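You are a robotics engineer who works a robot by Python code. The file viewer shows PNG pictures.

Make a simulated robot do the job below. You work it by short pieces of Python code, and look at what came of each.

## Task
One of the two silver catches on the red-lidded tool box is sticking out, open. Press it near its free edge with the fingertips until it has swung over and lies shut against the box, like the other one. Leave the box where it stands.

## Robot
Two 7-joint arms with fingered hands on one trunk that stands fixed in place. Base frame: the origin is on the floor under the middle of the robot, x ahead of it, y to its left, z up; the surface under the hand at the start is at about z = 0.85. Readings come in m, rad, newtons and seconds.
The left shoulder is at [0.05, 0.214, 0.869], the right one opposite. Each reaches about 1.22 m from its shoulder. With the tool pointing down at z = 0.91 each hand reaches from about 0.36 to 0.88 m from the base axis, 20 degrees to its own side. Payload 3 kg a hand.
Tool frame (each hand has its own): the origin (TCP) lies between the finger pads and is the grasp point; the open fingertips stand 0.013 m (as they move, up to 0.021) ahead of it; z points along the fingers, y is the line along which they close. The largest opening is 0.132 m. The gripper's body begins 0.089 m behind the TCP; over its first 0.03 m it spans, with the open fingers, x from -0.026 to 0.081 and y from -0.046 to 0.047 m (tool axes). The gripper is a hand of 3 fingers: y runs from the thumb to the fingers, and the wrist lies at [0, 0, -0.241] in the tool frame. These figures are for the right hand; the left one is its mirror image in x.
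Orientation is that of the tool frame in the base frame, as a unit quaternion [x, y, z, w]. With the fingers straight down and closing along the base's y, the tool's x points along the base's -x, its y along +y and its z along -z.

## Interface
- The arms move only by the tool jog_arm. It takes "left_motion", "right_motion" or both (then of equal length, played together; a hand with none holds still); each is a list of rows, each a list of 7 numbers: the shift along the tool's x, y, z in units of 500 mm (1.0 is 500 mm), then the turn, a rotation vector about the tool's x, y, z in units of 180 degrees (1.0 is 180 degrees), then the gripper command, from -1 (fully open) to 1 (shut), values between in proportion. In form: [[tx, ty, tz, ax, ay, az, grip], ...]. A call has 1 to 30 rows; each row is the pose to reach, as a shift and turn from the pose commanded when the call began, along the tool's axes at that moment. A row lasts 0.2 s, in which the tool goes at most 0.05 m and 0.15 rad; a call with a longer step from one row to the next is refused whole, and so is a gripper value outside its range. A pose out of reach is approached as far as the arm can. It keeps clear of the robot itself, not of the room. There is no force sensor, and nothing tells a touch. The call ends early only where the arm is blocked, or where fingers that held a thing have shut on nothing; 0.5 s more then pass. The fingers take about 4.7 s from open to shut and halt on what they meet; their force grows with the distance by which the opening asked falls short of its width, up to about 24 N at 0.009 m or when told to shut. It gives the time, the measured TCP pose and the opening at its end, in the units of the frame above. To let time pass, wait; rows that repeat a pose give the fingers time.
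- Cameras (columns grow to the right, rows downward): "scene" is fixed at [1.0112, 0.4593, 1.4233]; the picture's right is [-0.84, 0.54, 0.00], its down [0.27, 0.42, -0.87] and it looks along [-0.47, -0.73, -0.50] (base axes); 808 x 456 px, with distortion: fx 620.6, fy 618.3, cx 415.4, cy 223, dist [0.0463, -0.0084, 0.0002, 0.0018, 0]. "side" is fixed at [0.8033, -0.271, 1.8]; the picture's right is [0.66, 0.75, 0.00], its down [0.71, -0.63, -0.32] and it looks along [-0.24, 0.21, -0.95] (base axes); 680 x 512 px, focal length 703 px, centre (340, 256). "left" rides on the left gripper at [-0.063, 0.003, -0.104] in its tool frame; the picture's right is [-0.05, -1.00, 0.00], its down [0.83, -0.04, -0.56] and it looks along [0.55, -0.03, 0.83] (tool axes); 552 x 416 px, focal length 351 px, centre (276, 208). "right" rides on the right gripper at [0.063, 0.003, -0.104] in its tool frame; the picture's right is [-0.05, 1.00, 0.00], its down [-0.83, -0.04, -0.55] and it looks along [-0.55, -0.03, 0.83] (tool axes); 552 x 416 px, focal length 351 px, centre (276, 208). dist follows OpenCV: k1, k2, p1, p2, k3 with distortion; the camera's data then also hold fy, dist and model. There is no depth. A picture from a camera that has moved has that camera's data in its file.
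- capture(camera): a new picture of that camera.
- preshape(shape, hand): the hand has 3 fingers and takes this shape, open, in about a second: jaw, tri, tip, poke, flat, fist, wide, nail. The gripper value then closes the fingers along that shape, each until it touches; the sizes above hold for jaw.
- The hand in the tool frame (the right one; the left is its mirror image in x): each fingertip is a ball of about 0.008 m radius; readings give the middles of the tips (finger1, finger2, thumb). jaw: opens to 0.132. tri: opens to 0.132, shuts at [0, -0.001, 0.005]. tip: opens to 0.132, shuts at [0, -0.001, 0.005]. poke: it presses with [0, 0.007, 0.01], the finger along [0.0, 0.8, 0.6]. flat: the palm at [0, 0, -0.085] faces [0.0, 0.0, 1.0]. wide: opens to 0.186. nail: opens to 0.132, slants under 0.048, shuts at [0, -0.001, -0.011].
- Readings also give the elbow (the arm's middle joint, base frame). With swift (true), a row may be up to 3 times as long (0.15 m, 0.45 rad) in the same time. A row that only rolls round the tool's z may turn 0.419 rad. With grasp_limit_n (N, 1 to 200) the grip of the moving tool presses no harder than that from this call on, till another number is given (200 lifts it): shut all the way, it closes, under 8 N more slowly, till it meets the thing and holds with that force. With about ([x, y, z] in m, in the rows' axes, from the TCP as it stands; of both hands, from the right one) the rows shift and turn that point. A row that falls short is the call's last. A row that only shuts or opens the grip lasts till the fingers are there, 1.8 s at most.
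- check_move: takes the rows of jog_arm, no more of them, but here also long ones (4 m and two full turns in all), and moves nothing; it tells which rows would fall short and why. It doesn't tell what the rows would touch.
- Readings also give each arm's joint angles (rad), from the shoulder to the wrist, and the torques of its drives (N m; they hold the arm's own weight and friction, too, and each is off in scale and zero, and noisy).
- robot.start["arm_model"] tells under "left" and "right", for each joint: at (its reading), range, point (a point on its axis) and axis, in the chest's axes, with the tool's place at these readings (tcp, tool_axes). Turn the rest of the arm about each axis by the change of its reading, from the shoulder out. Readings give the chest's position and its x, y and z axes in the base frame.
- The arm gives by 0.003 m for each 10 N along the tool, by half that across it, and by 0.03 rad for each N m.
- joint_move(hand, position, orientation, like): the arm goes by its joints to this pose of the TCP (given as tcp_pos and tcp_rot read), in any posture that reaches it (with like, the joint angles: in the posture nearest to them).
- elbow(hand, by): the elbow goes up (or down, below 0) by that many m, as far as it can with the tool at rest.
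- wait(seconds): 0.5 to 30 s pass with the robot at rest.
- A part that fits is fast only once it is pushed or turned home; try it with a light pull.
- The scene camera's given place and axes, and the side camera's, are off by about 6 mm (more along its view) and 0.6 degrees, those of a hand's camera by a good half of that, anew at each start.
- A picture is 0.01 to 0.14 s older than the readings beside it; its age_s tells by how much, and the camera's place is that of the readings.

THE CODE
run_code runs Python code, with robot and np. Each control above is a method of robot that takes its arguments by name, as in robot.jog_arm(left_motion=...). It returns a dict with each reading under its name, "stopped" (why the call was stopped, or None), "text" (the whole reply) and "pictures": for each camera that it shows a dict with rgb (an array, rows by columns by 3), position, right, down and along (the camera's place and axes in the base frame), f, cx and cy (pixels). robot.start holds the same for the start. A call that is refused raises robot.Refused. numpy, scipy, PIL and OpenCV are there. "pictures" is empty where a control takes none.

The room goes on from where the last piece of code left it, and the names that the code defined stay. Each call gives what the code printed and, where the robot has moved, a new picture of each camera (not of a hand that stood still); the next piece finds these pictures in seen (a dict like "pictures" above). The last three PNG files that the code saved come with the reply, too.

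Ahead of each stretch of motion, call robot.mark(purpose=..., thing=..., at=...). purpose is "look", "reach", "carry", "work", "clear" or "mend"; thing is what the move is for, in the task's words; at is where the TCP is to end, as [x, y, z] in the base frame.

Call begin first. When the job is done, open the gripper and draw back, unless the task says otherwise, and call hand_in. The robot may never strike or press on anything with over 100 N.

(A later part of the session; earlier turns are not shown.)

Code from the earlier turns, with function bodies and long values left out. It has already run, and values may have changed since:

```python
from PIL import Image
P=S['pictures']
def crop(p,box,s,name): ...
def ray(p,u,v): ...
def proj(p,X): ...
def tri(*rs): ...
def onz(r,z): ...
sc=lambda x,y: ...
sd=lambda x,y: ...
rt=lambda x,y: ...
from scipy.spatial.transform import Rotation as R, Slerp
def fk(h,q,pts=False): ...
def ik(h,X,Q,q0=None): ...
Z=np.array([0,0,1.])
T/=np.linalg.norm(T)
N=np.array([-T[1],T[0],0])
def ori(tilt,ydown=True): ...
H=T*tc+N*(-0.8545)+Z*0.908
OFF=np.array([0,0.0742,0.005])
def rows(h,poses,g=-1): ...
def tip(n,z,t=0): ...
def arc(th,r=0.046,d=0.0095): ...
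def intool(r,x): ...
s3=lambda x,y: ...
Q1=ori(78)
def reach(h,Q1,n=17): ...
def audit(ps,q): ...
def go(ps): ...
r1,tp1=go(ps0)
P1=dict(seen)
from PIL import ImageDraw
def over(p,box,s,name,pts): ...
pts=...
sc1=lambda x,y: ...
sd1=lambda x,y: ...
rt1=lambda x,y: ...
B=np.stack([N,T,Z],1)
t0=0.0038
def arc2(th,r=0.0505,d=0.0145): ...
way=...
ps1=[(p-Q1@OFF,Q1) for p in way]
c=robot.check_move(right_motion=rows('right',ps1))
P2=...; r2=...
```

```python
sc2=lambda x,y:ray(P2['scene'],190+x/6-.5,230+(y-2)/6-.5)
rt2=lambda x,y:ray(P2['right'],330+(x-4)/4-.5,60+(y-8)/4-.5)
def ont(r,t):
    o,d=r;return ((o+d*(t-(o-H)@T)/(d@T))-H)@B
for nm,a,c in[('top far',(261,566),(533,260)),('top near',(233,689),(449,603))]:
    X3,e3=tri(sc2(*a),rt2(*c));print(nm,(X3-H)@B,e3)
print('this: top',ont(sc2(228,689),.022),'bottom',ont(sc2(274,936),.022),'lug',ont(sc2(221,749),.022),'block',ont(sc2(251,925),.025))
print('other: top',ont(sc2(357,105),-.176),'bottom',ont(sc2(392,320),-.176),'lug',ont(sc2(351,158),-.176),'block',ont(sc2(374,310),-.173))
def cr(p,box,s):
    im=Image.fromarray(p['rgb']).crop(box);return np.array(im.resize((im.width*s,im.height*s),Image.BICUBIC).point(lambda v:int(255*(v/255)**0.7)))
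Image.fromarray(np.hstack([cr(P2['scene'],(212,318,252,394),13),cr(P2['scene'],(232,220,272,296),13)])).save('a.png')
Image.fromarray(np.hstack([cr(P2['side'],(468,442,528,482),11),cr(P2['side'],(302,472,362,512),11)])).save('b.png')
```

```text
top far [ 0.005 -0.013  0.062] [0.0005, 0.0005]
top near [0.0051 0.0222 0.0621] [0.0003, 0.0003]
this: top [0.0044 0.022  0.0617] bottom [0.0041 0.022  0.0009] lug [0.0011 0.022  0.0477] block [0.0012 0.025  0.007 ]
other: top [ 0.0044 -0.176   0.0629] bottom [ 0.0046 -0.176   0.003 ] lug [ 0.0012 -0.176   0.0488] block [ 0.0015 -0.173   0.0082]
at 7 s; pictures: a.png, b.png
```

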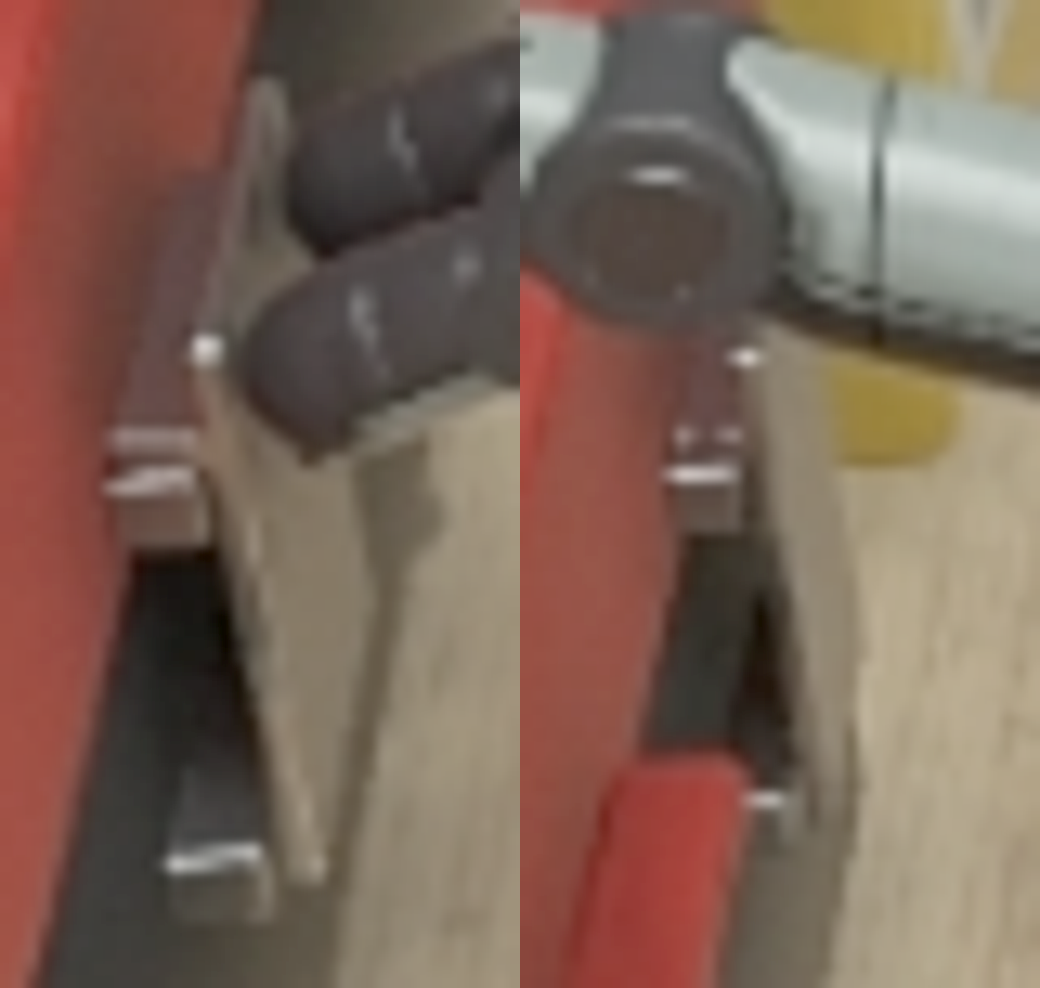

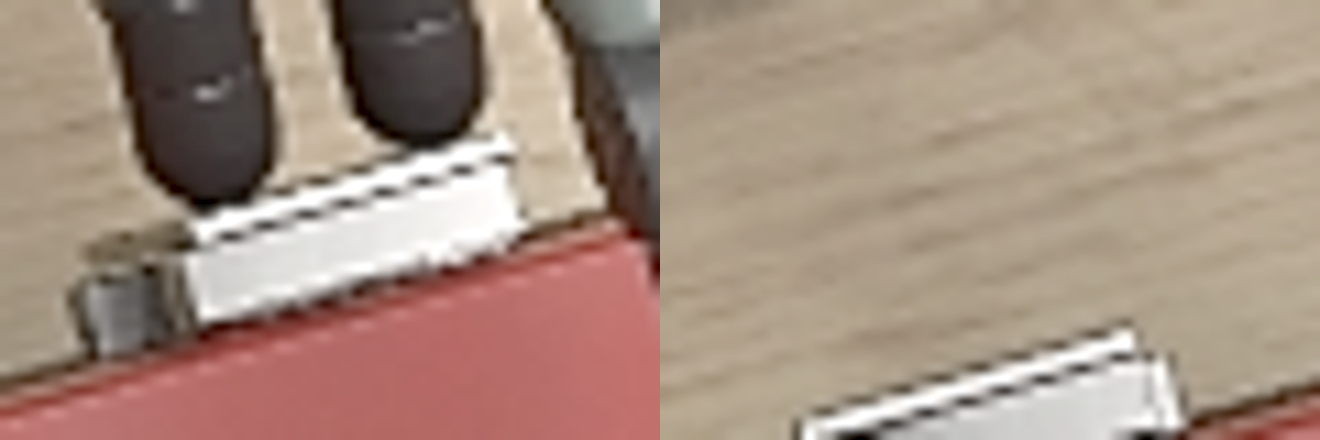

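```python
way=[(tip(0.020,0.055,t0),0),(tip(0.040,0.057,0.0),0.03),(tip(0.067,0.060,-0.008),0.08),(tip(0.092,0.063,-0.017),0.13),(tip(0.108,0.065,-0.023),0.165),(tip(0.114,0.066,-0.025),0.18)]
ps2=[]
for p,yw in way:
    Q=R.from_rotvec(Z*yw).as_matrix()@Q1;ps2.append((p-Q@OFF,Q))
audit(ps2,np.array(r2['right_joint angles']))
c=robot.check_move(right_motion=rows('right',ps2));print(c['text'])
if c['text'].startswith('every row is in reach'):
    robot.mark(purpose='clear',thing='silver catch of the tool box',at=[float(v) for v in ps2[-1][0]])
    r3,tp3=go(ps2)
    P3={k:robot.capture(camera=k)['pictures'][k] for k in('scene','side')}
    Image.fromarray(np.hstack([cr(P3['scene'],(212,318,252,394),13),cr(P3['scene'],(232,220,272,296),13)])).save('a.png')
    Image.fromarray(np.hstack([cr(P3['side'],(468,442,528,482),11),cr(P3['side'],(302,472,362,512),11)])).save('b.png')
    Image.fromarray(np.clip(3*np.abs(P3['scene']['rgb'].astype(int)-P['scene']['rgb']),0,255).astype(np.uint8)).save('c.png')
```

```text
[-0.11  0.36 -0.3   0.2  -1.26  0.32 -1.3 ] 0.0 [ 0.881  -0.0986  0.963 ] thumb n,z -0.01 1.109 wz 1.087 0.093 0.009 0.0
[-0.06  0.33 -0.37  0.23 -1.22  0.31 -1.16] 0.0 [ 0.8613 -0.0932  0.965 ] thumb n,z 0.01 1.111 wz 1.089 0.093 0.02 0.03
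[ 0.    0.3  -0.48  0.27 -1.16  0.28 -1.01] 0.0 [ 0.8336 -0.0885  0.968 ] thumb n,z 0.037 1.114 wz 1.092 0.1 0.028 0.05
[ 0.05  0.26 -0.58  0.3  -1.09  0.24 -0.87] 0.0 [ 0.8072 -0.0856  0.971 ] thumb n,z 0.062 1.117 wz 1.095 0.111 0.027 0.05
[ 0.06  0.25 -0.63  0.33 -1.12  0.21 -0.72] 0.0 [ 0.7901 -0.084   0.973 ] thumb n,z 0.078 1.119 wz 1.097 0.121 0.017 0.035
[ 0.03  0.25 -0.63  0.37 -1.28  0.2  -0.52] 0.0001 [ 0.7839 -0.0831  0.974 ] thumb n,z 0.084 1.12 wz 1.098 0.125 0.006 0.015
every row is in reach
right fingertips at the last pose, as now bent (base frame): [[0.78, -0.094, 0.974], [0.787, -0.071, 0.974], [0.813, -0.091, 1.12]]
time_s: 9.2
left_tcp_pos: [0.6038, 0.1834, 1.1225]
left_tcp_rot: [0.054, 0.999, 0.0, 0.0]
left_gripper_width: 0.1321
left_shape: jaw
left_fingertips: [[-0.012, 0.0741, 0.0056], [0.0126, 0.0746, 0.0049], [-0.0001, -0.0746, 0.0036]]
left_joint angles: [-0.084, 0.141, 0.017, 0.253, -0.033, 0.567, 1.529]
left_joint torques: [0.46, -15.89, 0.17, -4.23, -0.07, -0.12, -0.15]
left_elbow: [0.3568, 0.1984, 1.4417]
right_tcp_pos: [0.7945, -0.0873, 1.0469]
right_tcp_rot: [-0.469, 0.62, -0.501, 0.381]
right_gripper_width: 0.1318
right_shape: jaw
right_fingertips: [[0.0118, 0.0738, 0.005], [-0.0122, 0.0741, 0.0048], [0.0006, -0.0751, 0.004]]
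right_joint angles: [-0.026, 0.14, -0.642, 0.449, -1.538, 0.089, -0.192]
right_joint torques: [0.53, -13.25, 7.12, -0.99, -0.09, 1.14, -0.08]
right_elbow: [0.304, 0.036, 1.2131]
right joints allow a turn about the tool's z of: [3.142, -2.793]
chest position: [-0.0009, -0.0007, 0.9539]
chest axes: [[1.0, 0.0, 0.0], [0.0, 1.0, 0.0], [0.0, 0.0, 1.0]]
stopped None err [ 0.0005 -0.0013 -0.0007] [ 0.0025 -0.0005  0.0021]
tips n,t,z [[ 0.1108 -0.0374  0.0656]
 [ 0.1154 -0.0138  0.0655]
 [ 0.0833 -0.0213  0.2115]]
at 9 s; pictures: scene, right, side, a.png, b.png, c.png
```

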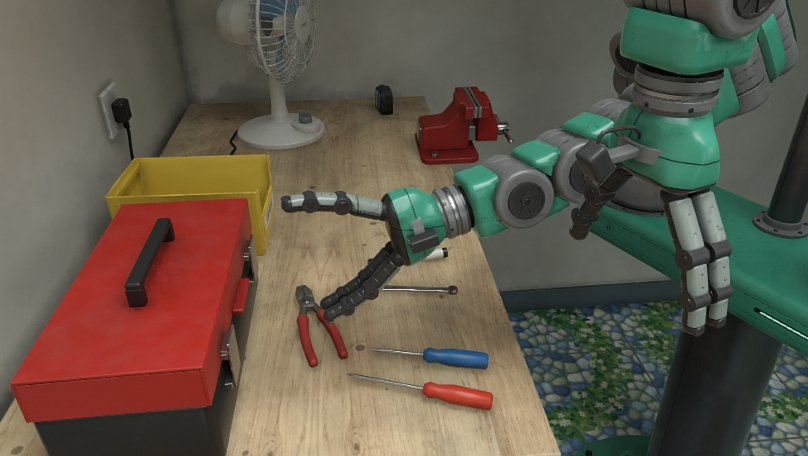

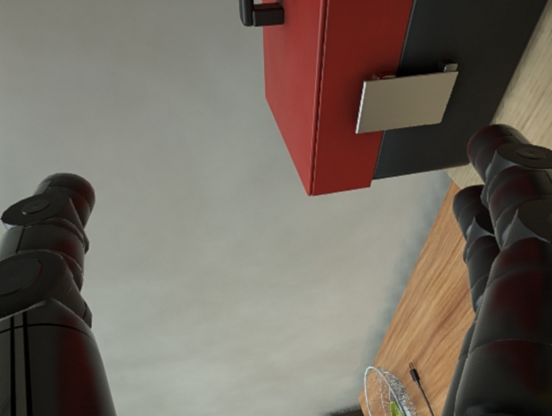

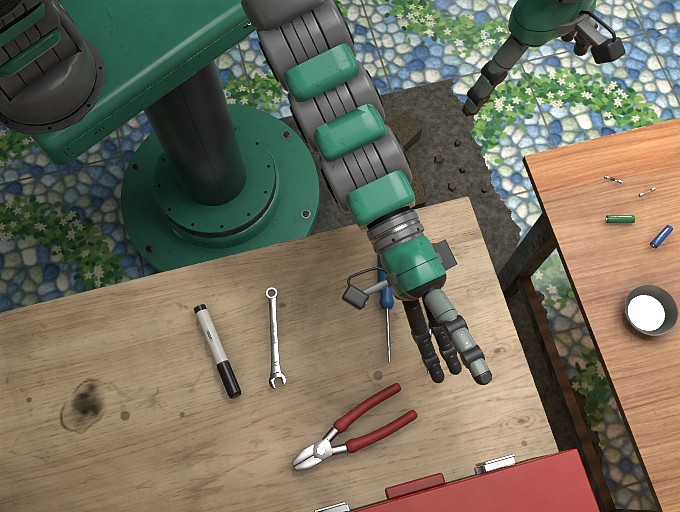

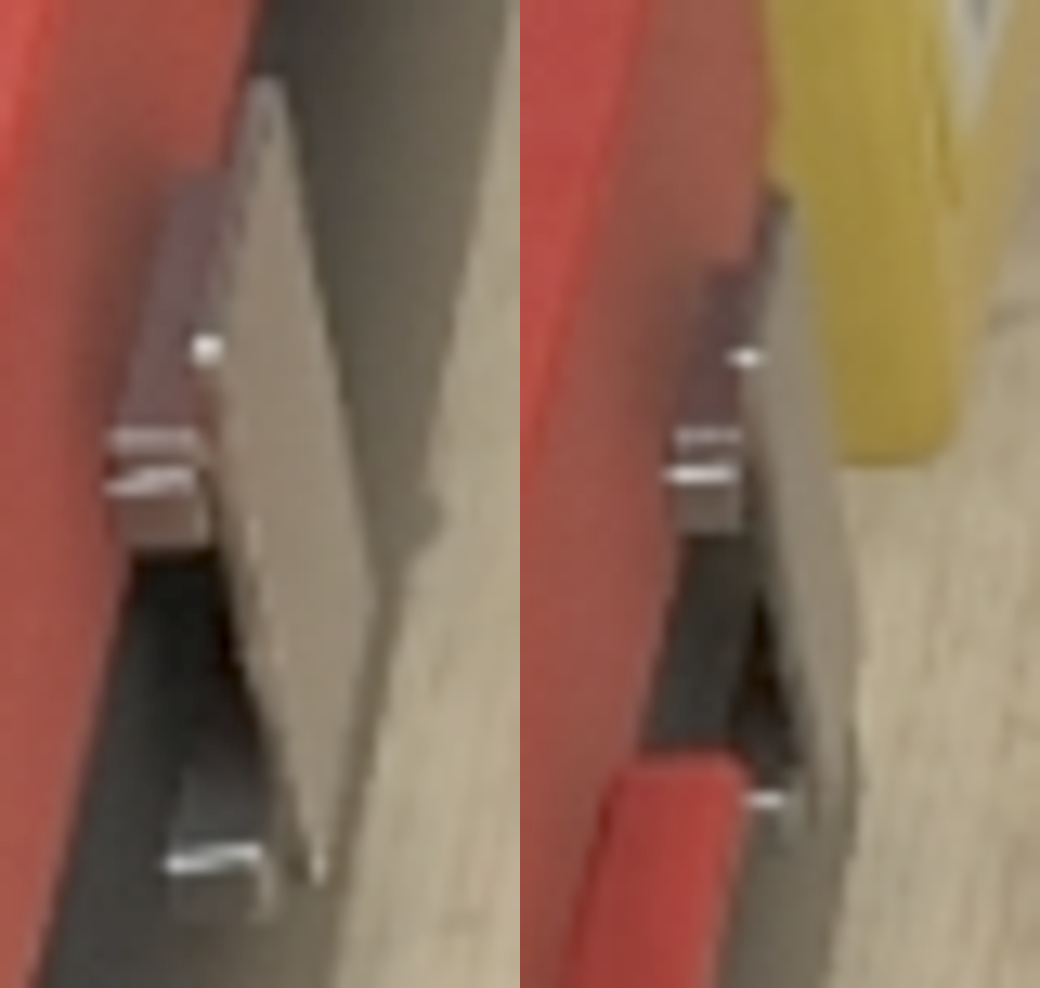

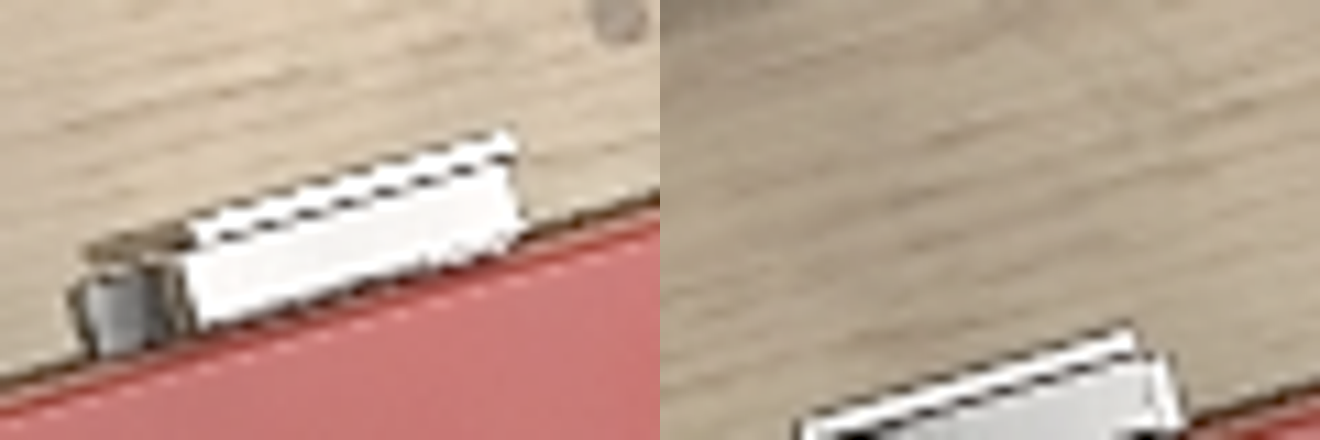

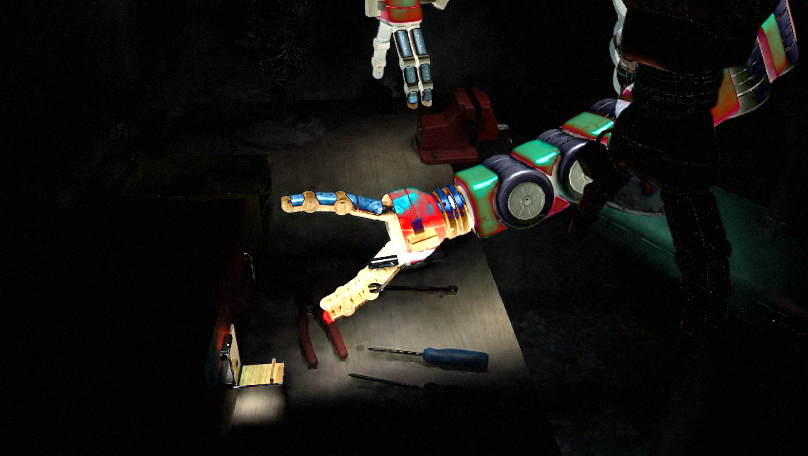

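Request:
hand_in()

```text
Handed in.
```

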